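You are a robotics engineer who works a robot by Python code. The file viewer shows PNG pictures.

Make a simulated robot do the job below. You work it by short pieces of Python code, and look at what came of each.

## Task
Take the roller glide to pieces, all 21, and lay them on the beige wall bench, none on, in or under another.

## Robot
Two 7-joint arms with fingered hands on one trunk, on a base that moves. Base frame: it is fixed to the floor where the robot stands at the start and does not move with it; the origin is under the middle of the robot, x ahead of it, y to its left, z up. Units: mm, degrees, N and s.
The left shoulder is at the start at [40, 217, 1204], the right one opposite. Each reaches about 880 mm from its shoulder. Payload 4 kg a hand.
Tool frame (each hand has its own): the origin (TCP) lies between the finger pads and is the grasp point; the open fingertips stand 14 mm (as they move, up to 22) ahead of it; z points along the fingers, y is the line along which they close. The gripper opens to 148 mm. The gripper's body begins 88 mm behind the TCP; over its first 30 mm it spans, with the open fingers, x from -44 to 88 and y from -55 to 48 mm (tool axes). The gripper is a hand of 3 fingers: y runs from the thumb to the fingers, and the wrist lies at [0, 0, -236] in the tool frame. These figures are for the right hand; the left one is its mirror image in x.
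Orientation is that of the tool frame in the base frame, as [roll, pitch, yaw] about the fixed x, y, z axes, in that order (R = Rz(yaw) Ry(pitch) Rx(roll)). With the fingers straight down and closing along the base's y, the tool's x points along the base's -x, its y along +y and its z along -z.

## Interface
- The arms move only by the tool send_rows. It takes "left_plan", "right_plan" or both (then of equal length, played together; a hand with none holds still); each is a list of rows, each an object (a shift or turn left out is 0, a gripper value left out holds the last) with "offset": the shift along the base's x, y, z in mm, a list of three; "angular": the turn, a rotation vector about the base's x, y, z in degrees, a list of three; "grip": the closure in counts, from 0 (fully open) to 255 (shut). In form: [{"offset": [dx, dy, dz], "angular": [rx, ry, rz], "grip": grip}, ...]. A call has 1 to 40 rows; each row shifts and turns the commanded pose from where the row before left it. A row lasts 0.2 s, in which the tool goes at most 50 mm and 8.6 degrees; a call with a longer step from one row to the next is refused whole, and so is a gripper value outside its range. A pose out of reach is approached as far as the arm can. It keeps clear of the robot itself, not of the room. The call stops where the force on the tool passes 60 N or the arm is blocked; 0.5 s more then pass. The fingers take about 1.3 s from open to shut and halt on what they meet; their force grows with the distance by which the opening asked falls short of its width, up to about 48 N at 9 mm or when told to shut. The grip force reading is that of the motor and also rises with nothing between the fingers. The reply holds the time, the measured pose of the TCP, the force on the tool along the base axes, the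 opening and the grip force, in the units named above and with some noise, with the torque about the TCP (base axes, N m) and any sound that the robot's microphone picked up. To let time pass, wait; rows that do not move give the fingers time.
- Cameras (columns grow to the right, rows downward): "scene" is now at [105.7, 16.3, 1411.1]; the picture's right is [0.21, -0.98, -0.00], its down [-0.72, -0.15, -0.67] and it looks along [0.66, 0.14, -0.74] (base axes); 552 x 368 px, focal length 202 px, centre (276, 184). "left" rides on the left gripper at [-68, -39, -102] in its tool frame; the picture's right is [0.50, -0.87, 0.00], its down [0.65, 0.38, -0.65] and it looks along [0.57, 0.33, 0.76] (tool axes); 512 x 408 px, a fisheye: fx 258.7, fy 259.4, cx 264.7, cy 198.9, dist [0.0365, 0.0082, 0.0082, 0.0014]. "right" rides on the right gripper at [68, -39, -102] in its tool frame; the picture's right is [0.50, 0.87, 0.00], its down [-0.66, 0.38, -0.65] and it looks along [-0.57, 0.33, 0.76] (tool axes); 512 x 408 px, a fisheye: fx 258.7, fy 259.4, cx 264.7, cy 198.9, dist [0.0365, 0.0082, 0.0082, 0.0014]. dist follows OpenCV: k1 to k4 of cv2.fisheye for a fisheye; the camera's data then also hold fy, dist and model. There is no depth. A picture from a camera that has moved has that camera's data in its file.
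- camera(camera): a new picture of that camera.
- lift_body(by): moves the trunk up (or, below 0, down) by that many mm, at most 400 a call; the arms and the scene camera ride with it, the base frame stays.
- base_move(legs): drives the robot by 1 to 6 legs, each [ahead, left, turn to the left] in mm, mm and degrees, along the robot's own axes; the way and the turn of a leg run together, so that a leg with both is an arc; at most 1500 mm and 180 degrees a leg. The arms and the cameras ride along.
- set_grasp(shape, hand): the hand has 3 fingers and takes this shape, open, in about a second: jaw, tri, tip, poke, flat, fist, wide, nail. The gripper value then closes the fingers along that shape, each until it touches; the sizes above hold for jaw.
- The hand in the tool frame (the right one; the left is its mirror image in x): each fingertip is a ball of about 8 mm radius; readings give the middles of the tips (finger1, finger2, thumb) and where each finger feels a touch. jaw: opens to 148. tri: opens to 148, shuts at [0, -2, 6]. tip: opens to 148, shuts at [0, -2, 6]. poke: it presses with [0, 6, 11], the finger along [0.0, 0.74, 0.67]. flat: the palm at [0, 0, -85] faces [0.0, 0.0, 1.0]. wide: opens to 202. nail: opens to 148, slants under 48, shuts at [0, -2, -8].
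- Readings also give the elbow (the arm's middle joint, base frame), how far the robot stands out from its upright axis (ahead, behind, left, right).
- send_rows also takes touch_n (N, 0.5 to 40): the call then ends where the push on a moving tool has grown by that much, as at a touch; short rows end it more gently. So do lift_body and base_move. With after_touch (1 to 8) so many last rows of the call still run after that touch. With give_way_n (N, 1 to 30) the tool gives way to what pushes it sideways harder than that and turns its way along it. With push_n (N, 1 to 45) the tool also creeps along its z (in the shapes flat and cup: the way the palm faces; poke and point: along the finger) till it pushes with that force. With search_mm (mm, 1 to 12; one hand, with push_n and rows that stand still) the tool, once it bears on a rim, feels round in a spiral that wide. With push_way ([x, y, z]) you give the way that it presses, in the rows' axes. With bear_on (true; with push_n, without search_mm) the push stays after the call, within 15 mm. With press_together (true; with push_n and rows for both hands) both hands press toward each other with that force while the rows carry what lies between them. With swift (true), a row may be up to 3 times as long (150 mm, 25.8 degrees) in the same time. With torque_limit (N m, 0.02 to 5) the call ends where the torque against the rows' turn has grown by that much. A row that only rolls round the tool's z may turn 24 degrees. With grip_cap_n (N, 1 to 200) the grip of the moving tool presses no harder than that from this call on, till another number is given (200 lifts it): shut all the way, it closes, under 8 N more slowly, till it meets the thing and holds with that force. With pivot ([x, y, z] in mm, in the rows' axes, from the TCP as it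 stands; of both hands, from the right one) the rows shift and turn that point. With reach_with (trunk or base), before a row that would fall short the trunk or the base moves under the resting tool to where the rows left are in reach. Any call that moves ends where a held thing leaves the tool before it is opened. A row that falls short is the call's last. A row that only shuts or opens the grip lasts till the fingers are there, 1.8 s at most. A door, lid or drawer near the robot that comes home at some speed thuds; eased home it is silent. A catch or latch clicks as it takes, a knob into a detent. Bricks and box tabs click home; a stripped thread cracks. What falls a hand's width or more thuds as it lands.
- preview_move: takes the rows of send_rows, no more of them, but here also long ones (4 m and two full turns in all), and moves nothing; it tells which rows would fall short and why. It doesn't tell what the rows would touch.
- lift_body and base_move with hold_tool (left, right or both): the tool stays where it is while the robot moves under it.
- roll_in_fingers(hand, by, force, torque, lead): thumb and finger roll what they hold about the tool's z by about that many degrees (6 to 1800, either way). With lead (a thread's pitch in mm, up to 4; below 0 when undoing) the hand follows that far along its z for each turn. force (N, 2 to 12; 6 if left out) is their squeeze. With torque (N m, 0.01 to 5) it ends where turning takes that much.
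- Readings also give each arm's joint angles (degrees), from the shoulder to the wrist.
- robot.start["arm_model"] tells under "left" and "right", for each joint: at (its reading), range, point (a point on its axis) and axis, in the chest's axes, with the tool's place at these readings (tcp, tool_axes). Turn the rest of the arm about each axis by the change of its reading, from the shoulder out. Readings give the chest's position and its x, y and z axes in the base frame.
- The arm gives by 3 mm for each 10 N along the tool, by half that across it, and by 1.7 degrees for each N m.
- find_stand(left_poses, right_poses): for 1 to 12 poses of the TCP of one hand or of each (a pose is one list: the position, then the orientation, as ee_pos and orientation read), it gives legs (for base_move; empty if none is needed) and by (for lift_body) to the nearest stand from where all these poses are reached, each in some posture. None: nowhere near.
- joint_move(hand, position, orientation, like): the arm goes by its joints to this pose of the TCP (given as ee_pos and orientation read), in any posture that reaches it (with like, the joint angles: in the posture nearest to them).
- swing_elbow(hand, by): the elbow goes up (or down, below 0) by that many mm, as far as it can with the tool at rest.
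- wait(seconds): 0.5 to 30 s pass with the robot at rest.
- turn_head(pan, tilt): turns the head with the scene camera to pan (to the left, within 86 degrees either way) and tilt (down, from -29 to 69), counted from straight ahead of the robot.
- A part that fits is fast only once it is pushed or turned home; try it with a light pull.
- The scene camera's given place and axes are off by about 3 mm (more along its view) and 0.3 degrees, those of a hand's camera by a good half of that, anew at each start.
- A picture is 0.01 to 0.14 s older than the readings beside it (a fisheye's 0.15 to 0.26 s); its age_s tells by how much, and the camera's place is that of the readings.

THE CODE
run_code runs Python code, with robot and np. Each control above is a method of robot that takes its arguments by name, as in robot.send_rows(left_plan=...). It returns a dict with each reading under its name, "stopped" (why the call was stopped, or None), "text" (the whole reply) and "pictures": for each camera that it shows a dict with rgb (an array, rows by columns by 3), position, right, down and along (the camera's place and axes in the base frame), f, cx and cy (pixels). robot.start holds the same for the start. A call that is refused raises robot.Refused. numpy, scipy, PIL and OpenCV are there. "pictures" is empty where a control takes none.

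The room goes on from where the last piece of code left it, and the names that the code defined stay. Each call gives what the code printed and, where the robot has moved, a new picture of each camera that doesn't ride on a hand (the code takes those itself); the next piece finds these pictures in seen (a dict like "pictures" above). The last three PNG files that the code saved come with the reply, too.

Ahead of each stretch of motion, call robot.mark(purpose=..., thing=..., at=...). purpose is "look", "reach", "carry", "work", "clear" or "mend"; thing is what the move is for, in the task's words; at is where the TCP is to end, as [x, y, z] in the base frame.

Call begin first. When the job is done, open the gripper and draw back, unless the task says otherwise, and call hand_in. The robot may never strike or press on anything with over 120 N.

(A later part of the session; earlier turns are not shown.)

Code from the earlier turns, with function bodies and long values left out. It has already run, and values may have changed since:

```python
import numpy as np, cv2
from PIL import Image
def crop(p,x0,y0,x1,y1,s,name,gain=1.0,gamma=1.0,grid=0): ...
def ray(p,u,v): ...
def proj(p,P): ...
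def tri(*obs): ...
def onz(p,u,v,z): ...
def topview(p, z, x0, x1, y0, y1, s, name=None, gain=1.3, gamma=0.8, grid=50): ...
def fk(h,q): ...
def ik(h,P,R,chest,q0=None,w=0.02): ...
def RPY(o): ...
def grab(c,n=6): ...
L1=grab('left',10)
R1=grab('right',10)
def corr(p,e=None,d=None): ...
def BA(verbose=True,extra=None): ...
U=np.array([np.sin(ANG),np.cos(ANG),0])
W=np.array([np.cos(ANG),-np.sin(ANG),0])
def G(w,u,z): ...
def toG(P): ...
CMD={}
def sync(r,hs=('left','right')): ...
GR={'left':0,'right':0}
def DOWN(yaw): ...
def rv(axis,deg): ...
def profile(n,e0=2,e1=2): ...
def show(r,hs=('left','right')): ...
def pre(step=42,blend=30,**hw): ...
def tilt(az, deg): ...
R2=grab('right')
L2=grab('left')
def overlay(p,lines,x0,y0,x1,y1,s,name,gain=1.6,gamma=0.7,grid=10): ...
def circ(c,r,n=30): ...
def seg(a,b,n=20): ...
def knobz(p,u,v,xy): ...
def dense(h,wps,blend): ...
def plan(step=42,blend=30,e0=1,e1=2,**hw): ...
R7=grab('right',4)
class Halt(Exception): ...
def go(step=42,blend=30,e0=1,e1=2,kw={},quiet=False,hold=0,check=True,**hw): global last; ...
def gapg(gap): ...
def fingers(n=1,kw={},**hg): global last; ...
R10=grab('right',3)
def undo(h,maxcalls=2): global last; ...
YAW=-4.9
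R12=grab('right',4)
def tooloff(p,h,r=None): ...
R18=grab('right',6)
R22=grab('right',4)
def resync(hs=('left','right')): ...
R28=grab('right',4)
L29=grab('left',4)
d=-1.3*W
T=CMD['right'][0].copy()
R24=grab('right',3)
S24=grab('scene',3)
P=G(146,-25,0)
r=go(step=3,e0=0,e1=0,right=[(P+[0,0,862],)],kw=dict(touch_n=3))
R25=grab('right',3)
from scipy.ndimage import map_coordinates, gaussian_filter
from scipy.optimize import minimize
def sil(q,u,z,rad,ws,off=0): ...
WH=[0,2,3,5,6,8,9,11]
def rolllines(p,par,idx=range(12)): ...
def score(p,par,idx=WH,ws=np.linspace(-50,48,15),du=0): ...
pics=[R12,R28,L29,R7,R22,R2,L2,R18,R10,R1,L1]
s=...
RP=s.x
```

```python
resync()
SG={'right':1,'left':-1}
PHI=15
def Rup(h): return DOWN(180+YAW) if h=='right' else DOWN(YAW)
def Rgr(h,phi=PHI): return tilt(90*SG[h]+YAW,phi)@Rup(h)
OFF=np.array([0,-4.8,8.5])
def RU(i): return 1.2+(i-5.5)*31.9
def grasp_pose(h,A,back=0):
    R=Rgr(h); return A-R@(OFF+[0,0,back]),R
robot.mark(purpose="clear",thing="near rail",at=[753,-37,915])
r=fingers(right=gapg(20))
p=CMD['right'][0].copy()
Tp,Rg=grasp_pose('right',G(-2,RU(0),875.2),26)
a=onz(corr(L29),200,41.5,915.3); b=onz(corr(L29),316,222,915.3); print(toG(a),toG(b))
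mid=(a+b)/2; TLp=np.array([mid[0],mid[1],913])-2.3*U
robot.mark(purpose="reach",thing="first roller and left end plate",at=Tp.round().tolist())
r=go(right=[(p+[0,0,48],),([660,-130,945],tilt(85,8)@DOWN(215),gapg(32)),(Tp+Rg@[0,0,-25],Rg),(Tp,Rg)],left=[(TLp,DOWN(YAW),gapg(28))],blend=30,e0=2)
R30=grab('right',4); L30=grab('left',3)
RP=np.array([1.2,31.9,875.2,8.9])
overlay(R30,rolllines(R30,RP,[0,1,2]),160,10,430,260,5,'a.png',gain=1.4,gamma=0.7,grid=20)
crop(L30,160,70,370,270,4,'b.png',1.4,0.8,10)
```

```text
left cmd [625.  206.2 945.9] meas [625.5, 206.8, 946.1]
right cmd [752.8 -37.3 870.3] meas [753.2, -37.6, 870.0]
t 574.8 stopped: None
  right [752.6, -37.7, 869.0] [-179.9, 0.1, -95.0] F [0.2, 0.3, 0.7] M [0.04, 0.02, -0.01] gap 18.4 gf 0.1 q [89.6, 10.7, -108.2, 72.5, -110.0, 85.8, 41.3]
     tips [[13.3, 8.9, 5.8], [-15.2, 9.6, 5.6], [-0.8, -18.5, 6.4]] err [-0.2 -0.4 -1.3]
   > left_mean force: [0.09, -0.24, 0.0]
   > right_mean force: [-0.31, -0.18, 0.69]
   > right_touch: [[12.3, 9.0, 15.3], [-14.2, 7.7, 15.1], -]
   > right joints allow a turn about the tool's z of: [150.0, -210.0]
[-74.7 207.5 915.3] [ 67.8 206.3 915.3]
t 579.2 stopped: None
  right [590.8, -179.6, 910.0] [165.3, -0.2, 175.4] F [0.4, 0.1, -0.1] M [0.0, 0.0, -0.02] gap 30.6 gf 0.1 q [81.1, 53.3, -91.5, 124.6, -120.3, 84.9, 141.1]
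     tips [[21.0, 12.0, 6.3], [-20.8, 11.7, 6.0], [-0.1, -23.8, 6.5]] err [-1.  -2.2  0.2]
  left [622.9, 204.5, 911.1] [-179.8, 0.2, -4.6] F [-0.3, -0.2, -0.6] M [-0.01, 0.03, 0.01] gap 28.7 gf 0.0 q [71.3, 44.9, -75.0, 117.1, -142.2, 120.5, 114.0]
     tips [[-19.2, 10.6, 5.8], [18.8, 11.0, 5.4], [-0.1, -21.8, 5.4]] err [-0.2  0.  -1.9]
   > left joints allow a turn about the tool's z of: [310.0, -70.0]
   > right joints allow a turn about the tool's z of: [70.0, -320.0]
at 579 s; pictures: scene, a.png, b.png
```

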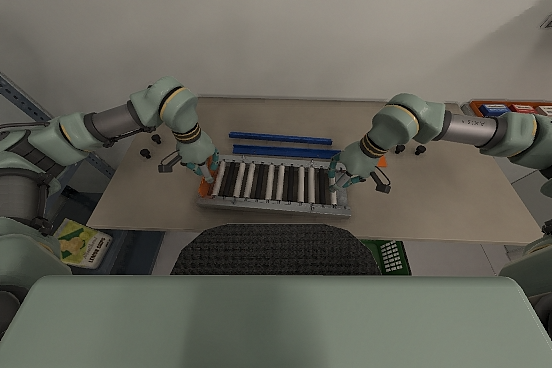

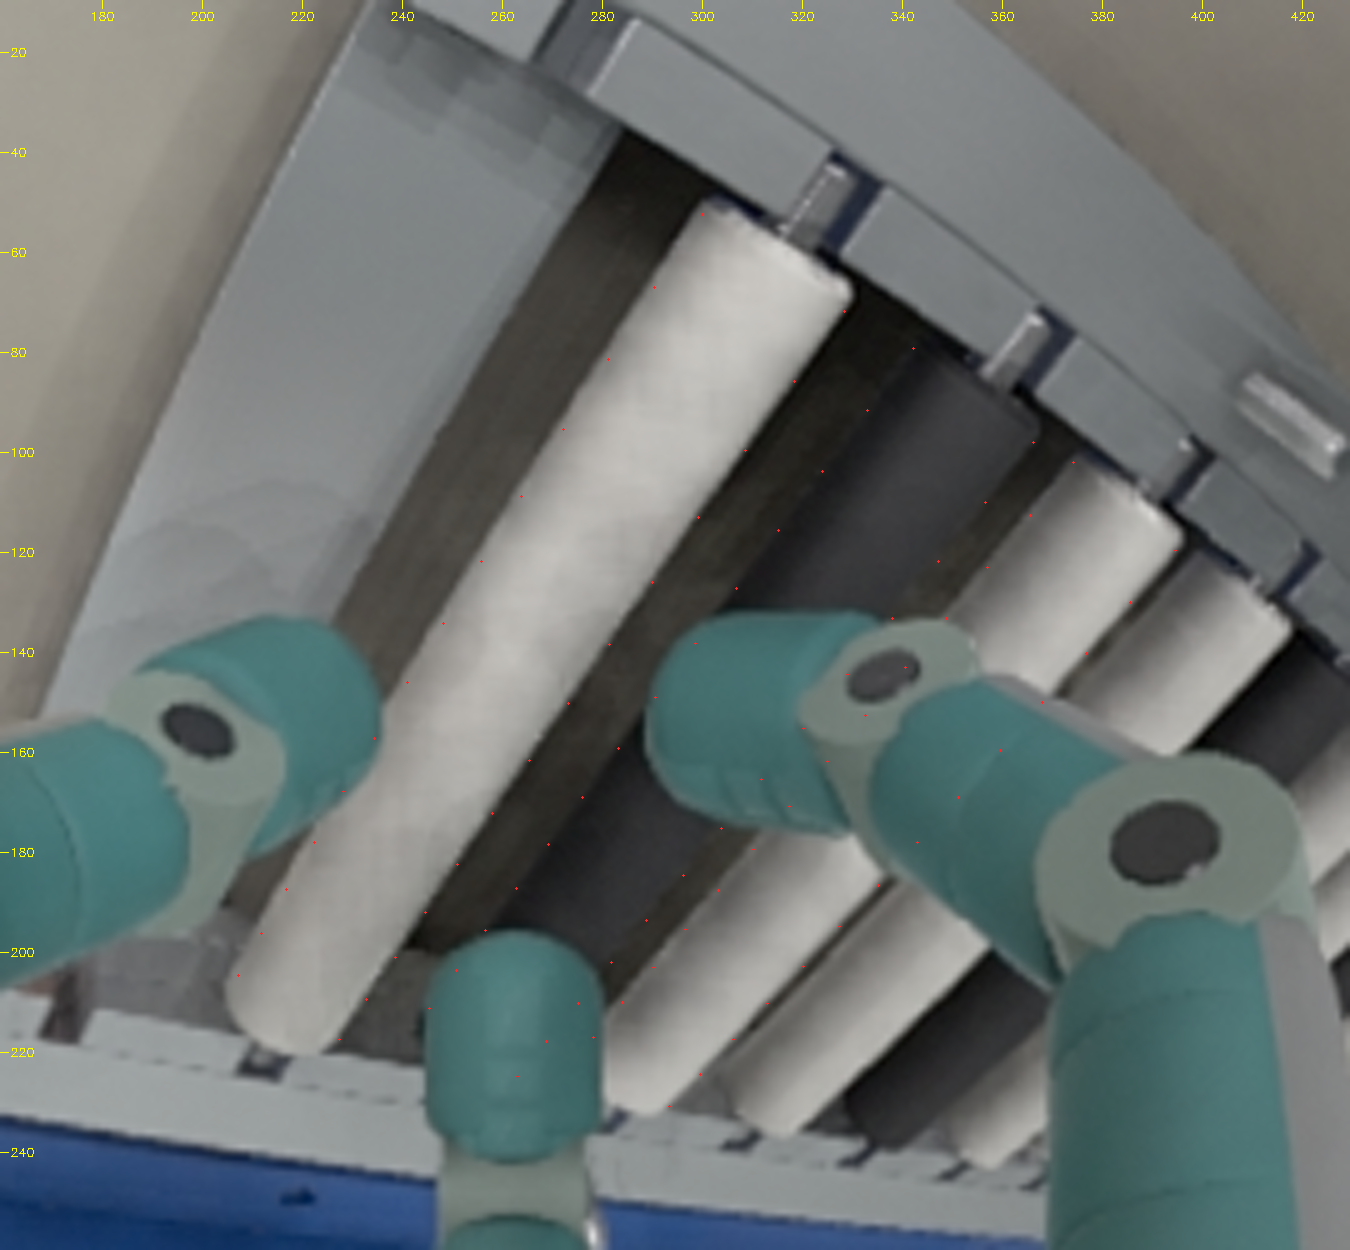

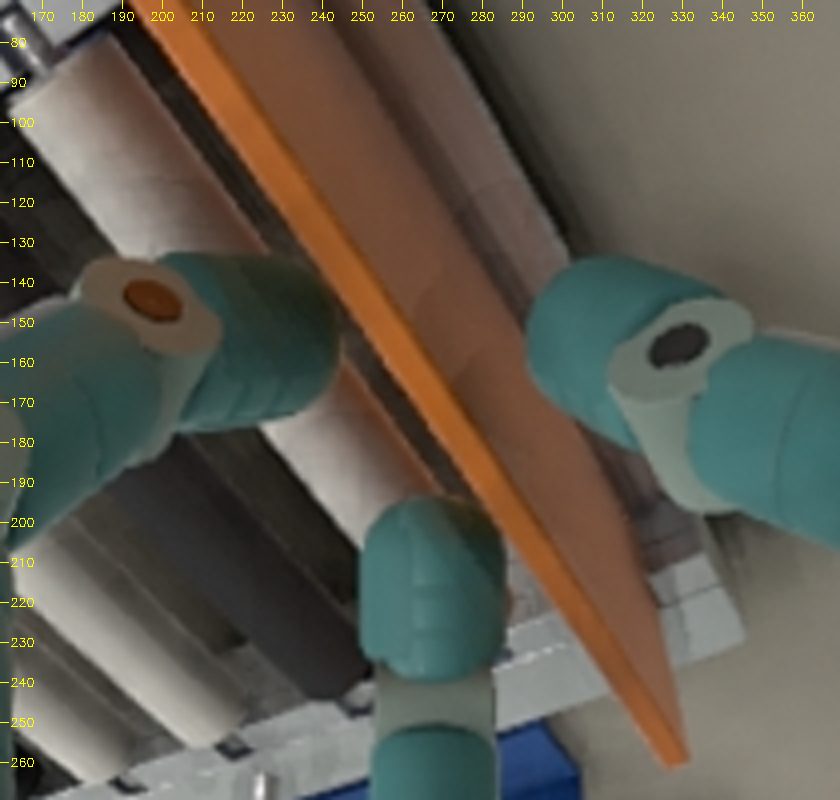

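```python
d=2.3*U+np.array([0,0,1.0])
r=robot.send_rows(left_plan=[{'offset':d.tolist(),'grip':225},{'grip':255}],grip_cap_n=25); last=r; CMD['left'][0]=CMD['left'][0]+d; GR['left']=255
show(r,('left',))
T=CMD['left'][0].copy()
robot.mark(purpose="carry",thing="left end plate",at=[790,300,876])
r=go(step=6,e0=1,e1=0,left=[(T+[0,0,40],)],kw=dict(touch_n=8))
L31=grab('left',4); S31=grab('scene',4)
crop(L31,130,0,400,280,4,'a.png',1.3,0.8,10)
crop(S31,130,120,250,220,9,'b.png',1.3,0.8,10)
```

```text
t 580.7 stopped: None
  left [623.0, 206.3, 912.8] [-179.8, 0.2, -4.6] F [-0.4, -0.3, 0.1] M [-0.01, 0.0, 0.01] gap 3.7 gf 24.9 q [71.4, 45.2, -74.9, 117.1, -142.1, 120.5, 113.7]
     tips [[-6.1, 4.3, 5.0], [5.3, 3.7, 5.9], [-0.7, -11.3, 6.4]] err [-0.2 -0.4 -1.2]
   > left_touch: [-, [2.3, 0.8, 6.0], [-0.4, -6.1, 5.3]]
   > left joints allow a turn about the tool's z of: [310.0, -70.0]
t 582.8 stopped: None
  left [624.2, 206.3, 953.2] [-179.9, 0.2, -4.6] F [-0.8, -1.0, -1.2] M [-0.02, -0.03, 0.01] gap 3.8 gf 24.9 q [76.5, 45.3, -73.9, 117.7, -139.2, 124.6, 112.5]
     tips [[-6.5, 4.7, 4.8], [5.4, 4.3, 4.5], [0.2, -9.9, 5.0]] err [ 1.  -0.4 -0.8]
   > left_touch: [-, -, [0.7, -6.9, 4.8]]
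   > left joints allow a turn about the tool's z of: [300.0, -80.0]
at 583 s; pictures: scene, a.png, b.png
```

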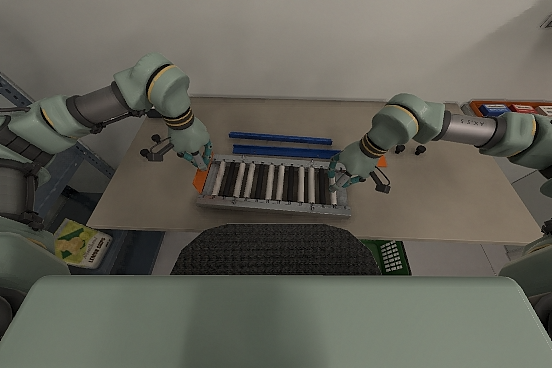

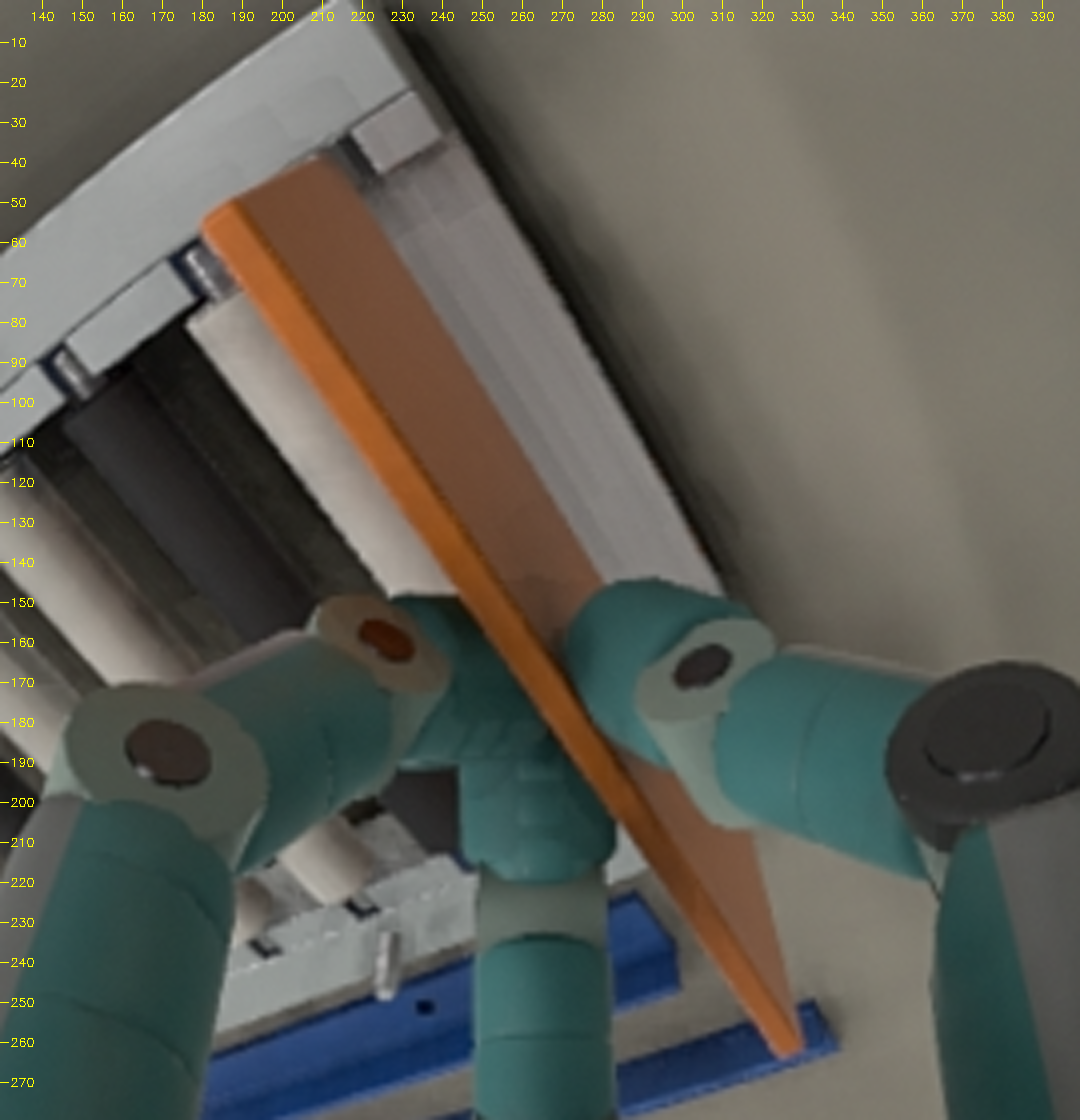

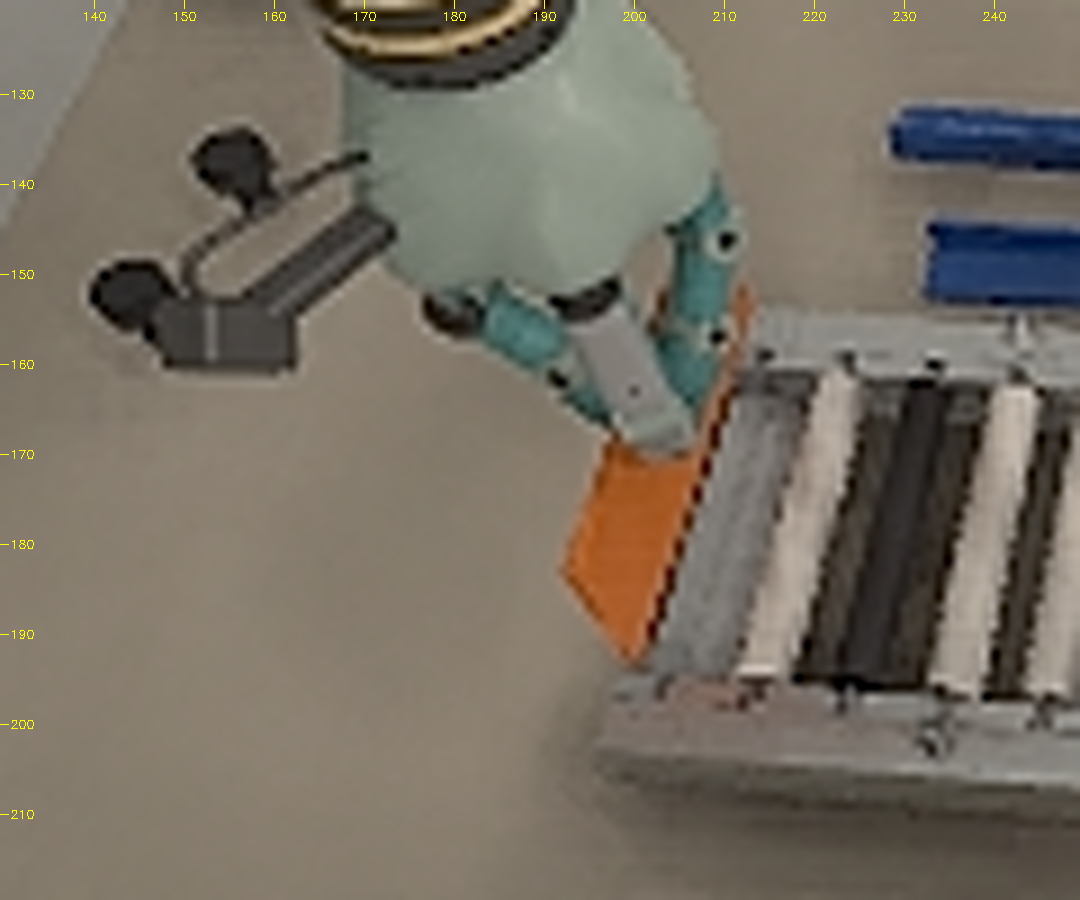

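```python
TH=58; AZ=88
Rl=tilt(AZ,TH)@DOWN(AZ-90); P=np.array([775,305,850+52*np.cos(np.radians(TH))])
r=go(step=30,left=[(CMD['left'][0]+[35,35,12],tilt(85,12)@DOWN(YAW)),(P+[-10,-5,55],tilt(AZ,50)@DOWN(AZ-90)),(P+[0,0,12],Rl)],blend=40,e0=2,e1=3)
r=go(step=3,e0=0,e1=0,left=[(P+[0,0,-4],)],kw=dict(touch_n=1.5))
L32=grab('left',3); S32=grab('scene',3)
crop(L32,100,0,420,300,3,'b.png',1.3,0.8,20)
crop(S32,130,100,270,200,8,'c.png',1.3,0.8,10)
```

```text
t 586.6 stopped: None
  left [774.5, 304.8, 888.3] [-121.8, 0.3, -1.9] F [0.3, 0.3, 0.0] M [-0.02, -0.02, -0.02] gap 3.8 gf 25.0 q [88.8, 10.4, -130.2, 65.0, -151.7, 125.2, 102.1]
     tips [[-5.2, 4.9, 4.6], [3.8, 5.2, 5.3], [0.2, -9.9, 5.0]] err [-0.5 -0.2 -1.3]
   > left_touch: [-, -, [-0.1, -4.7, 4.7]]
   > left joints allow a turn about the tool's z of: [280.0, -70.0]
t 588.5 stopped: stopped in row 6 (left hand): the force on the tool changed by as much as was asked; the commanded pose now lies on the row's line, as far along as the tool got
  left [775.6, 304.6, 875.6] [-121.8, 0.3, -2.0] F [0.1, -0.6, 0.5] M [0.05, -0.01, -0.03] gap 3.8 gf 24.8 q [87.1, 10.0, -130.1, 63.2, -151.9, 124.2, 102.5]
     tips [[-5.2, 4.9, 4.6], [3.8, 5.2, 5.3], [0.2, -9.9, 5.0]] err [0. 0. 0.]
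   > left_touch: [-, -, [-0.8, -4.5, 5.1]]
   > left joints allow a turn about the tool's z of: [280.0, -70.0]
   > stopped in row 6 (left hand): the force on the tool changed by as much as was asked; the commanded pose now lies on the row's line, as far along as the tool got
at 588 s; pictures: scene, b.png, c.png
```

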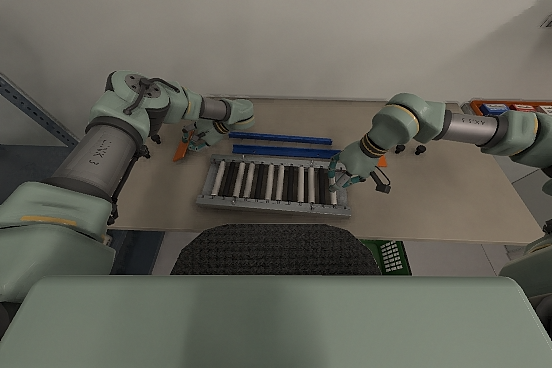

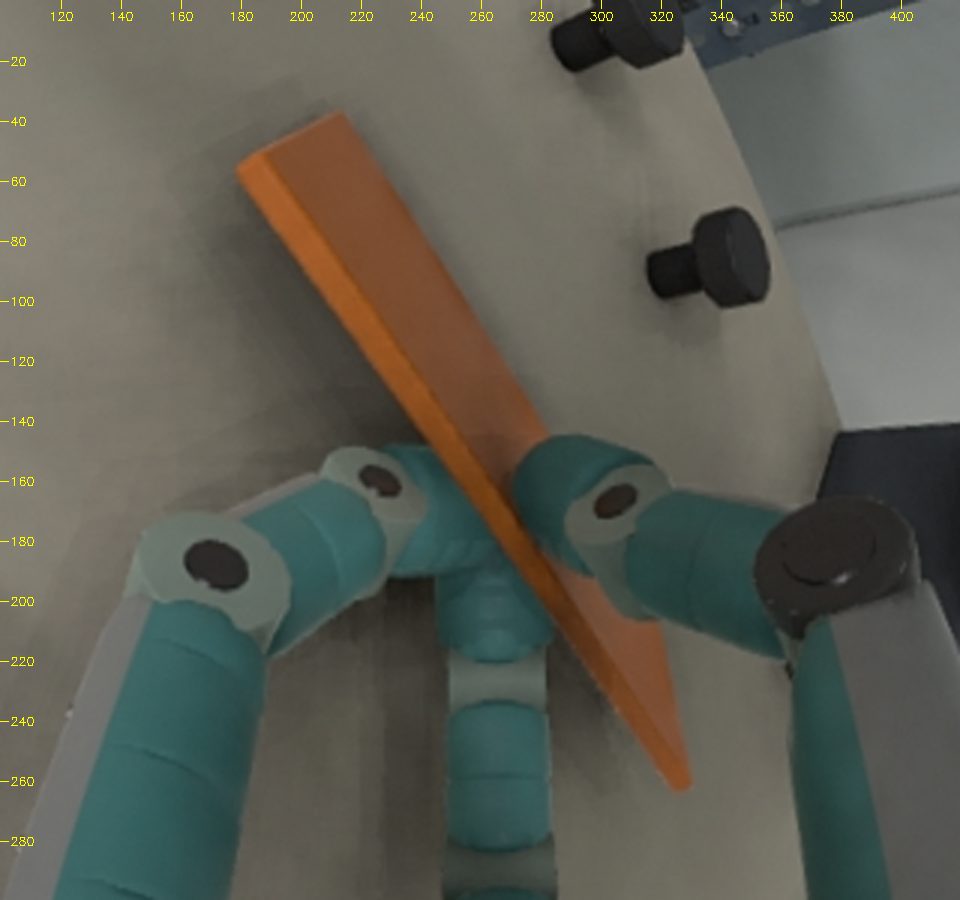

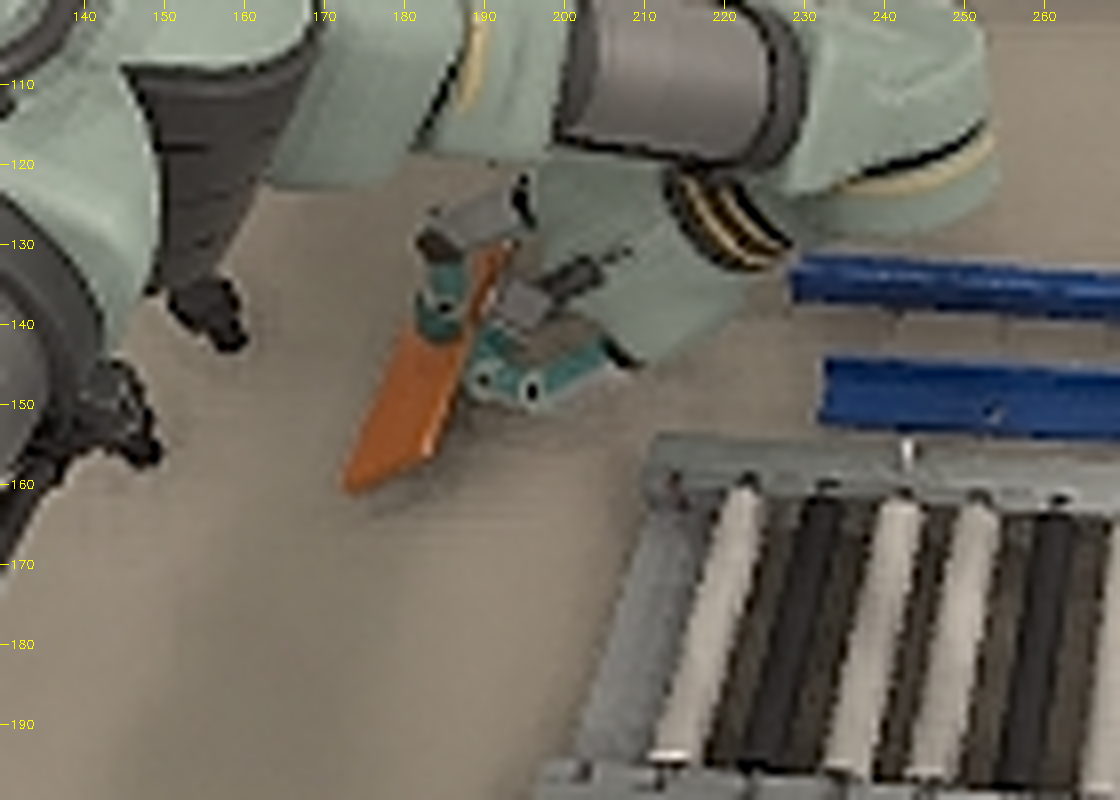

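```python
resync(('left',))
p=CMD['left'][0].copy(); back=-np.array([np.cos(np.radians(AZ)),np.sin(np.radians(AZ)),0])
robot.mark(purpose="clear",thing="left end plate",at=(p+back*32+[0,0,12]).round().tolist())
r=fingers(left=gapg(20))
r=go(step=7,e0=1,e1=0,left=[(p+back*18+[0,0,4],),(p+back*32+[0,0,12],)],quiet=True)
L33=grab('left',2)
crop(L33,100,0,420,300,3,'b.png',1.3,0.8,20)
```

```text
left cmd [774.9 305.1 876.3] meas [775.6, 304.6, 875.6]
t 589.8 stopped: None
  left [775.5, 304.7, 875.6] [-121.8, 0.3, -2.0] F [0.1, -0.3, 0.1] M [0.0, -0.03, -0.01] gap 19.1 gf 0.0 q [87.1, 10.0, -130.1, 63.3, -151.9, 124.2, 102.5]
     tips [[-14.9, 8.6, 6.0], [15.2, 9.1, 6.0], [0.4, -18.1, 6.2]] err [ 0.6 -0.4 -0.7]
   > left_mean force: [0.23, 0.16, -0.26]
   > right_mean force: [-0.25, -0.02, 0.13]
   > left joints allow a turn about the tool's z of: [280.0, -70.0]
at 592 s; pictures: scene, b.png
```

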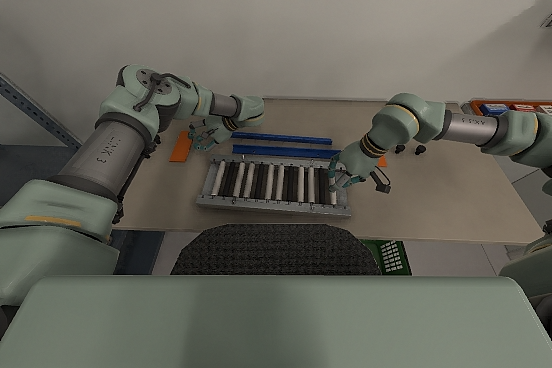

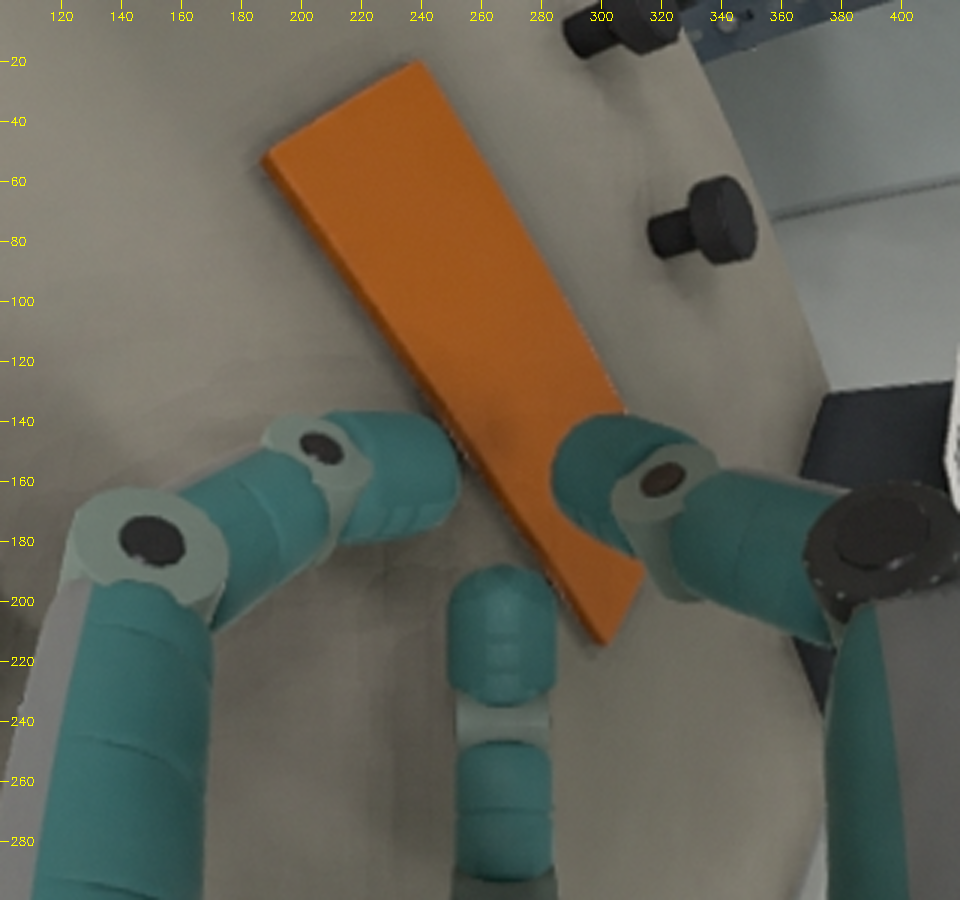

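```python
p=CMD['left'][0].copy()
Tp,Rg=grasp_pose('left',G(-2,RU(11),875.2),26)
robot.mark(purpose="reach",thing="leftmost roller",at=Tp.round().tolist())
r=go(left=[(p+[-10,-5,45],tilt(AZ,45)@DOWN(AZ-90)),([670,215,960],tilt(-95,5)@DOWN(YAW),gapg(32)),(Tp+Rg@[0,0,-20],Rg),(Tp,Rg)],blend=30,e0=1)
def toolcam(h,p):
    s=1 if h=='right' else -1
    al=np.array([-0.5663*s,0.3270,0.7566]); ri=np.array([0.5,0.866*s,0]); dn=np.cross(al,ri)
    t=dict(p); t.pop('g',None); t.pop('sat',None)
    t.update(position=np.array([68.*s,-39.2,-102.5]),right=ri,down=dn,along=al); t=corr(t)
    u0=proj(t,[0,0,5])[0]; want=262.6 if h=='right' else 267.7
    t['position']=t['position']+t['right']*(u0-want)/258.7*133
    return t
def tsil(t,y,z,rad,xs,off=0,sl=0):
    A=np.stack([xs,y+sl*xs,z+0*xs],-1); e=np.array([1.,0,0]); d=A-t['position']; d[:,0]=0; D=np.linalg.norm(d,axis=1,keepdims=True); d/=D
    n=np.cross(e,d); r=rad+off; s=r/D
    return [A+r*(sg*n*np.sqrt(1-s*s)-d*s) for sg in (1,-1)]
def findroller(h,p,y0,z0,name=None,span=6):
    t=toolcam(h,p); g=gaussian_filter(np.log(p['rgb']+6),(0.6,0.6,0)); s=1 if h=='right' else -1
    xs=s*np.r_[np.linspace(-8,55,22),np.linspace(-55,-25,8)]
    best=(-1,)
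    for y in np.arange(y0-span,y0+span+.01,.25):
        for rad in (8.5,8.75,9,9.25):
            a=tsil(t,y,z0,rad,xs,-0.6); b=tsil(t,y,z0,rad,xs,0.6); sc=1
            for k in range(2):
                ua=proj(t,a[k])[:,::-1].T; ub=proj(t,b[k])[:,::-1].T
                df=np.array([map_coordinates(g[...,c],ua,order=1)-map_coordinates(g[...,c],ub,order=1) for c in range(3)])
                sc*=np.linalg.norm(np.median(df,axis=1))+0.01
            if sc>best[0]: best=(sc,y,rad)
    _,y,rad=best
    im=crop(p,165,20,365,240,3,'tmp.jpg',1.5,0.7,0)
    for ln in tsil(t,y,z0,rad,np.linspace(-60,60,25)):
        for a in (proj(t,ln)-[165,20]+.5)*3: cv2.circle(im,(int(a[0]),int(a[1])),1,(255,30,30),-1)
    return y,rad,im
def rel(h,A):
    R=RPY(last[h+'_orientation']); return R.T@(A-np.array(last[h+'_ee_pos']))
R34=grab('right',4); L34=grab('left',4); ims=[]
for h,p,i in (('left',L34,11),('right',R34,0)):
    e=rel(h,G(-2,RU(i),875.2)); y,rad,im=findroller(h,p,e[1],e[2]); ims.append(im); print(h,'expected',e.round(1),'found y',round(y,2),rad)
Image.fromarray(np.hstack(ims)).save('a.png')
```

```text
t 594.9 stopped: None
  left [622.0, 181.4, 910.2] [164.9, 0.0, -4.5] F [0.7, 0.3, -0.2] M [0.0, -0.02, 0.02] gap 32.7 gf 0.0 q [72.8, 50.7, -78.7, 116.0, -122.0, 95.4, 120.2]
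     tips [[-20.9, 12.5, 6.2], [21.3, 10.8, 6.3], [0.2, -23.8, 6.5]] err [-0.5  0.6  0.4]
   > left joints allow a turn about the tool's z of: [300.0, -80.0]
left expected [ 0.5 -4.4 35.1] found y -5.88 9.25
right expected [ 0.1 -3.9 33.5] found y -5.38 9
at 595 s; pictures: scene, a.png
```

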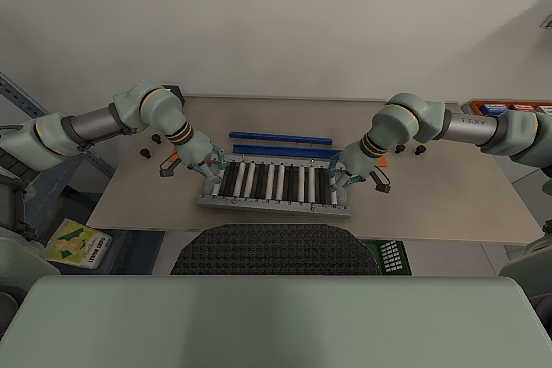

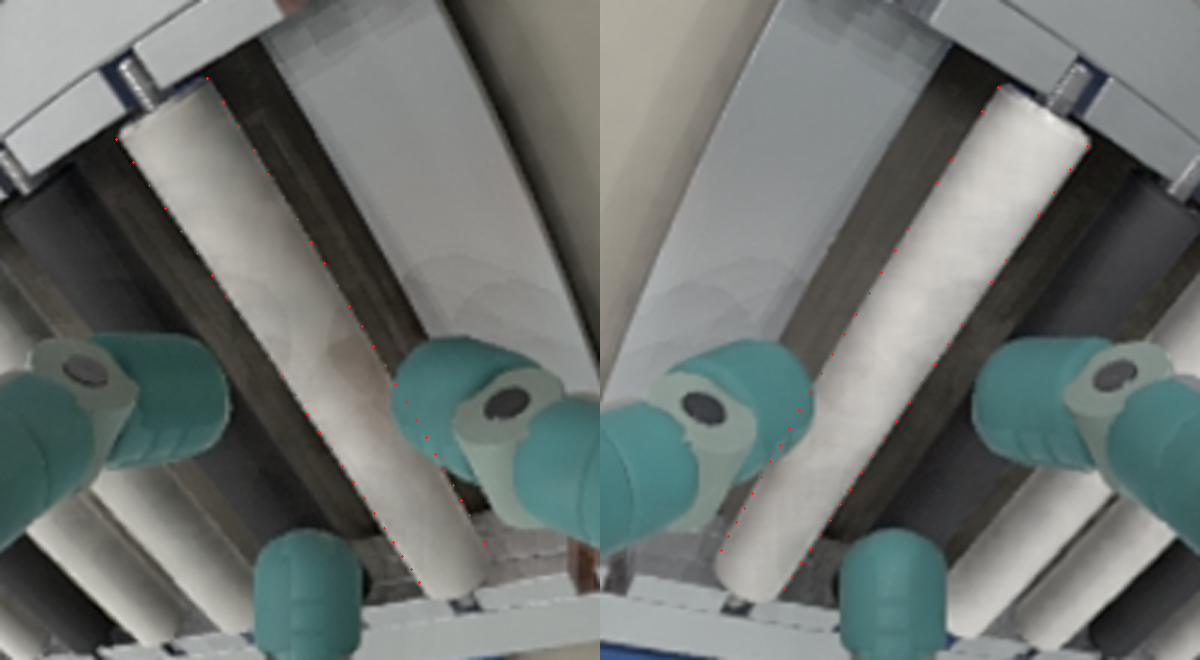

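```python
h='right'; Rg=Rgr(h)
T=CMD[h][0]+Rg@np.array([0,-5.4+4.8,33.5-8.5])
robot.mark(purpose="reach",thing="roller 1 (rightmost)",at=T.round().tolist())
r=go(step=5,e0=0,e1=1,right=[(T,Rg)],kw=dict(touch_n=4))
R35=grab('right',2)
r=fingers(right=255,kw=dict(grip_cap_n=12))
R36=grab('right',3)
e=rel(h,G(-2,RU(0),875.2)); y,rad,im=findroller(h,R36,e[1],e[2]); print(e,y,rad)
Image.fromarray(np.hstack([crop(R35,165,20,365,240,3,'tmp.jpg',1.5,0.7),im])).save('a.png')
```

```text
t 596.6 stopped: None
  right [592.8, -170.7, 886.3] [165.3, -0.2, 175.4] F [-0.4, 0.4, 0.3] M [-0.02, 0.01, 0.02] gap 30.6 gf 0.1 q [79.1, 51.8, -93.5, 123.5, -122.4, 82.0, 142.8]
     tips [[21.0, 12.0, 6.3], [-20.8, 11.7, 6.0], [-0.1, -23.8, 6.5]] err [0.5 0.9 0.8]
   > right joints allow a turn about the tool's z of: [70.0, -330.0]
t 597.6 stopped: None
  right [592.3, -170.8, 885.4] [165.2, -0.2, 175.4] F [-0.4, 2.0, 1.4] M [-0.01, 0.0, -0.03] gap 15.6 gf 0.1 q [79.1, 51.8, -93.4, 123.4, -122.4, 82.0, 142.8]
     tips [[13.7, 8.6, 7.1], [-12.5, 8.9, 7.5], [0.0, -20.9, 7.3]] err [ 0.   0.8 -0.1]
   > left_mean force: [0.04, 0.04, 0.22]
   > right_mean force: [-0.01, 0.58, 0.88]
   > right_touch: [[12.9, 3.1, 8.8], [-13.5, 3.2, 7.8], [0.4, -13.4, 8.7]]
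   > right joints allow a turn about the tool's z of: [70.0, -330.0]
[-0.04743661 -4.87654142  9.26146889] -6.1265414167274805 9
at 598 s; pictures: scene, a.png
```

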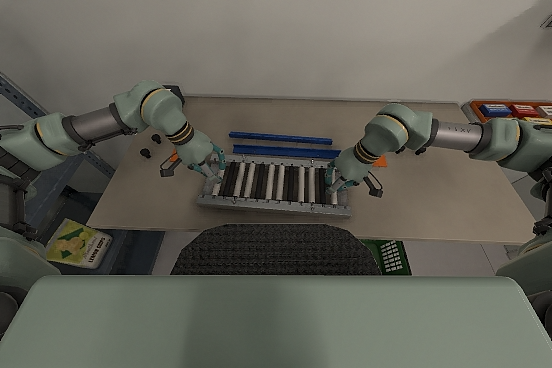

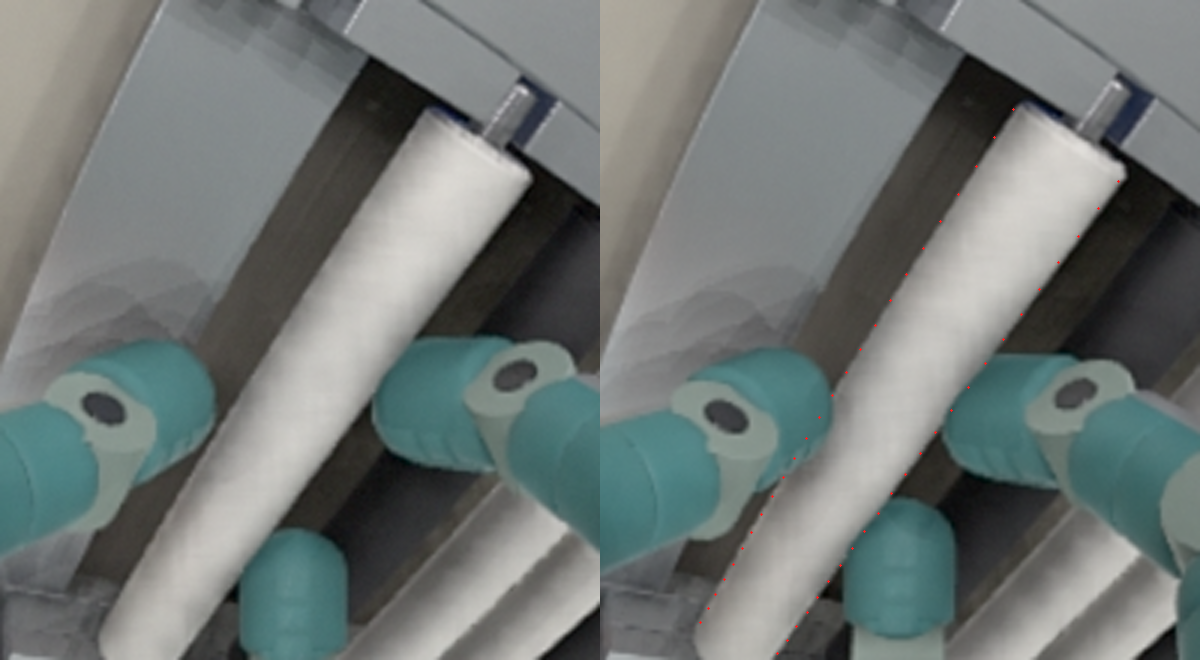

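```python
robot.mark(purpose="carry",thing="roller 1",at=[570,-560,868])
T=CMD[h][0].copy()
r=go(step=6,e0=3,e1=0,right=[(T+[0,0,25],)],kw=dict(touch_n=8))
R37=grab('right',3)
y,rad,im=findroller(h,R37,-5.5,9.3); print(y,rad)
Image.fromarray(im).save('a.png')
```

```text
t 599.5 stopped: None
  right [591.3, -172.3, 909.9] [165.3, -0.2, 175.4] F [1.0, 0.8, 0.0] M [0.01, -0.02, 0.01] gap 0.1 gf 0.1 q [81.7, 52.4, -92.0, 124.9, -120.3, 84.8, 142.4]
     tips [[5.9, 3.3, 6.6], [-7.0, 3.4, 7.3], [-0.1, -10.0, 6.3]] err [-1.  -0.7 -0.6]
   > right joints allow a turn about the tool's z of: [70.0, -320.0]
0.25 8.5
at 599 s; pictures: scene, a.png
```

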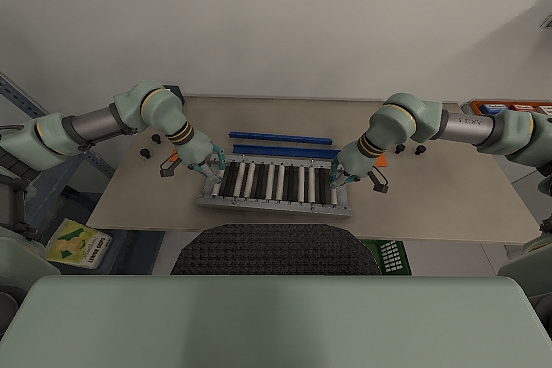

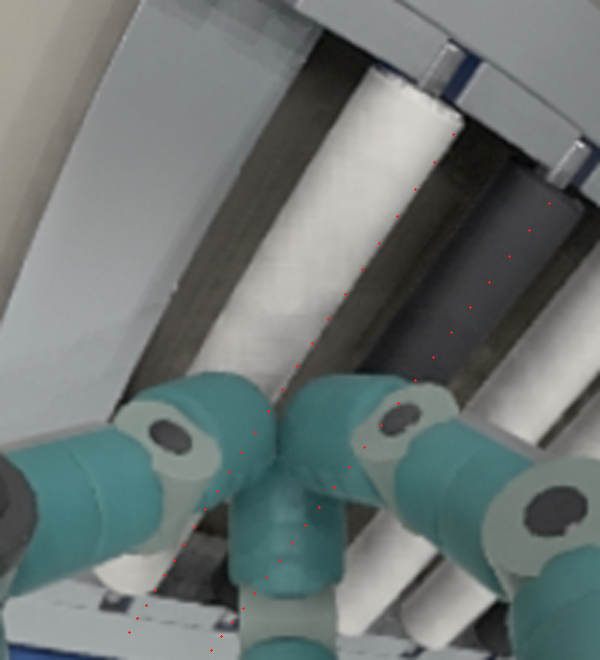

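```python
q=corr(R30)
print('cross member inner edge',toG(onz(q,284,35,860.5)),toG(onz(q,228,132,860.5)))
R38=grab('right',4)
e=rel(h,G(-2,RU(0),875.2)); y,rad,im=findroller(h,R38,e[1],e[2]); print(e,y,rad)
Image.fromarray(im).save('a.png')
print(last['text'])
```

```text
cross member inner edge [ -65.1 -190.7  860.5] [   2.6 -190.1  860.5]
[-1.00943272 -9.55282315 33.36468413] -11.302823149443492 9
clock: 599.5
left_ee_pos: [621.0, 179.4, 909.2]
left_orientation: [164.9, 0.0, -4.5]
left_contact_force: [0.5, 0.2, 0.0]
left_moment: [-0.01, 0.02, -0.02]
left_finger_gap: 32.7
left_gripper_force: 0.0
left_shape: tip
left_fingertips: [[-20.9, 12.5, 6.2], [21.3, 10.8, 6.3], [0.2, -23.8, 6.5]]
left_joint angles: [72.8, 50.5, -78.7, 116.0, -122.0, 95.4, 120.4]
left_elbow: [472.9, 478.4, 1129.2]
right_ee_pos: [591.3, -172.3, 909.9]
right_orientation: [165.3, -0.2, 175.4]
right_contact_force: [1.0, 0.8, 0.0]
right_moment: [0.01, -0.02, 0.01]
right_finger_gap: 0.1
right_gripper_force: 0.1
right_shape: tip
right_fingertips: [[5.9, 3.3, 6.6], [-7.0, 3.4, 7.3], [-0.1, -10.0, 6.3]]
right_joint angles: [81.7, 52.4, -92.0, 124.9, -120.3, 84.8, 142.4]
right_elbow: [474.7, -485.7, 1162.2]
right joints allow a turn about the tool's z of: [70.0, -320.0]
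trunk travel left (down, up): [-372.0, 134.0]
robot x, y, heading: [189.9, 1.8, -0.1]
stands out: [496.0, 276.0, 549.0, 552.0]
chest position: [194.2, -0.6, 1200.5]
chest axes: [[1.0, -0.0015, -0.0041], [0.0015, 1.0, 0.0], [0.0041, 0.0, 1.0]]
head pan, tilt: [0.0, 58.0]
at 599 s; pictures: a.png
```

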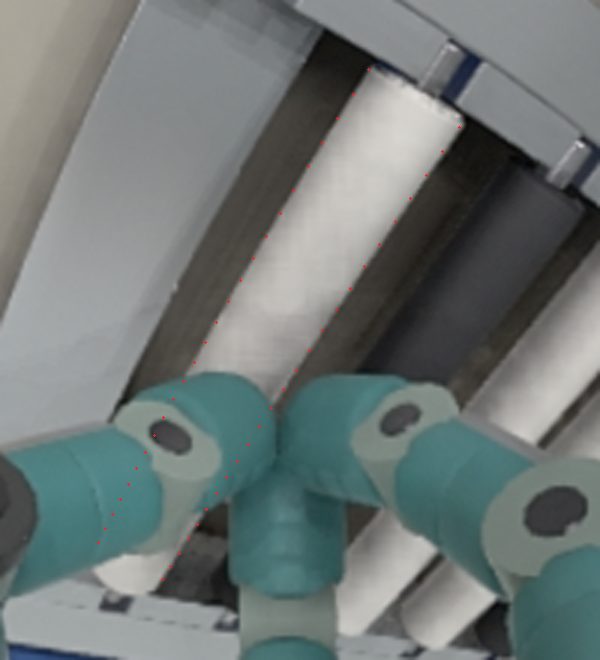

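```python
robot.mark(purpose="mend",thing="roller 1 (rightmost)",at=[592,-171,883])
p=CMD[h][0].copy()
T1=p+Rg@np.array([0,-11.3+4.0,3]); T=p+Rg@np.array([0,-11.3+4.0,33.4-6.8])
r=go(step=5,e0=0,e1=1,blend=3,right=[(T1,Rg,gapg(31)),(T,Rg)],kw=dict(touch_n=4))
R35=grab('right',2)
r=robot.send_rows(right_plan=[{'grip':255},{},{}],grip_cap_n=15); last=r; GR[h]=255; show(r,(h,))
R36=grab('right',3)
e=rel(h,G(-2,RU(0),875.2)); y,rad,im=findroller(h,R36,e[1],e[2]); print(e,y,rad)
Image.fromarray(np.hstack([crop(R35,165,20,365,240,3,'tmp.jpg',1.5,0.7),im])).save('a.png')
```

```text
t 601.4 stopped: None
  right [591.2, -172.5, 881.6] [165.3, -0.2, 175.4] F [0.0, 0.9, -0.3] M [0.01, 0.03, -0.01] gap 30.2 gf 0.1 q [78.3, 51.8, -92.9, 123.6, -123.0, 82.3, 142.8]
     tips [[20.0, 12.3, 6.3], [-19.7, 12.0, 6.4], [-0.7, -24.0, 5.9]] err [-1.  -0.8 -1.3]
   > right joints allow a turn about the tool's z of: [70.0, -330.0]
t 602.8 stopped: None
  right [591.0, -169.8, 883.4] [165.2, -0.2, 175.4] F [-0.9, 3.0, 1.7] M [0.02, 0.01, 0.02] gap 14.4 gf 10.5 q [78.3, 51.8, -92.9, 123.6, -122.9, 82.3, 142.9]
     tips [[8.8, 8.8, 7.6], [-12.4, 9.3, 7.2], [0.1, -22.3, 6.8]] err [-1.2  1.9  0.5]
   > left_mean force: [0.07, -0.13, 0.18]
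   > right_mean force: [-0.08, 2.03, 0.95]
   > right_touch: [[8.8, 3.3, 8.7], [-11.5, 2.3, 7.8], [-0.3, -15.6, 7.8]]
   > right joints allow a turn about the tool's z of: [70.0, -330.0]
[-1.41645839 -5.22733554  7.09519955] -6.977335540794677 9
at 603 s; pictures: scene, a.png
```

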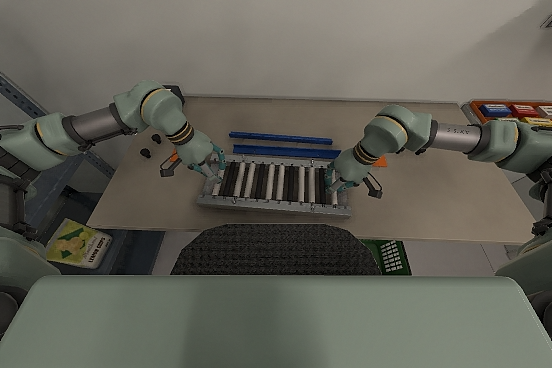

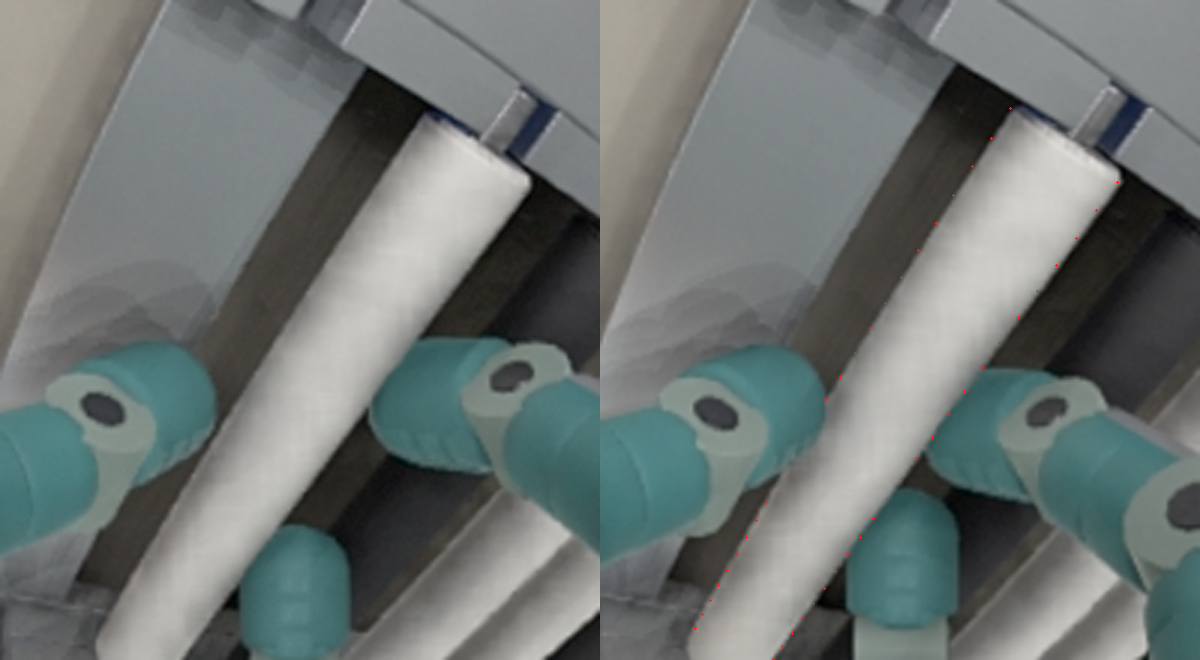

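```python
r=robot.send_rows(right_plan=[{},{}]); last=r; show(r,(h,))
if r['right_gripper_force']>8:
    robot.mark(purpose="carry",thing="roller 1",at=[570,-560,868])
    T=CMD[h][0].copy()
    r=go(step=6,e0=3,e1=0,right=[(T+[0,0,25],)],kw=dict(touch_n=8))
R37=grab('right',3)
y,rad,im=findroller(h,R37,-5.5,8); print(y,rad)
Image.fromarray(im).save('a.png')
```

```text
t 603.3 stopped: None
  right [591.3, -169.4, 883.2] [165.2, -0.2, 175.4] F [0.2, 4.8, 0.7] M [0.02, 0.04, -0.02] gap 14.4 gf 15.6 q [78.3, 51.7, -92.9, 123.6, -123.0, 82.3, 142.9]
     tips [[5.8, 6.6, 5.7], [-5.9, 6.7, 5.2], [-0.6, -20.2, 5.8]] err [-0.9  2.3  0.3]
   > left_mean force: [-0.14, 0.05, 0.08]
   > right_mean force: [-0.01, 4.07, 0.83]
   > right_touch: [[3.1, 3.6, 6.4], [-3.9, 3.8, 4.2], [0.3, -15.4, 6.8]]
   > right joints allow a turn about the tool's z of: [70.0, -330.0]
t 605.0 stopped: None
  right [590.1, -171.2, 906.7] [165.2, -0.2, 175.1] F [0.3, -1.1, -0.7] M [-0.01, -0.01, 0.0] gap 14.4 gf 15.3 q [80.9, 52.2, -91.5, 124.7, -120.8, 85.0, 142.3]
     tips [[5.8, 6.6, 5.7], [-6.1, 6.2, 3.4], [-0.6, -21.4, 6.1]] err [-2.1  0.5 -1.2]
   > right_touch: [[2.3, 4.0, 5.2], [-4.0, 3.3, 4.7], [-0.4, -17.1, 6.8]]
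   > right joints allow a turn about the tool's z of: [70.0, -320.0]
-7.75 9.25
at 605 s; pictures: scene, a.png
```

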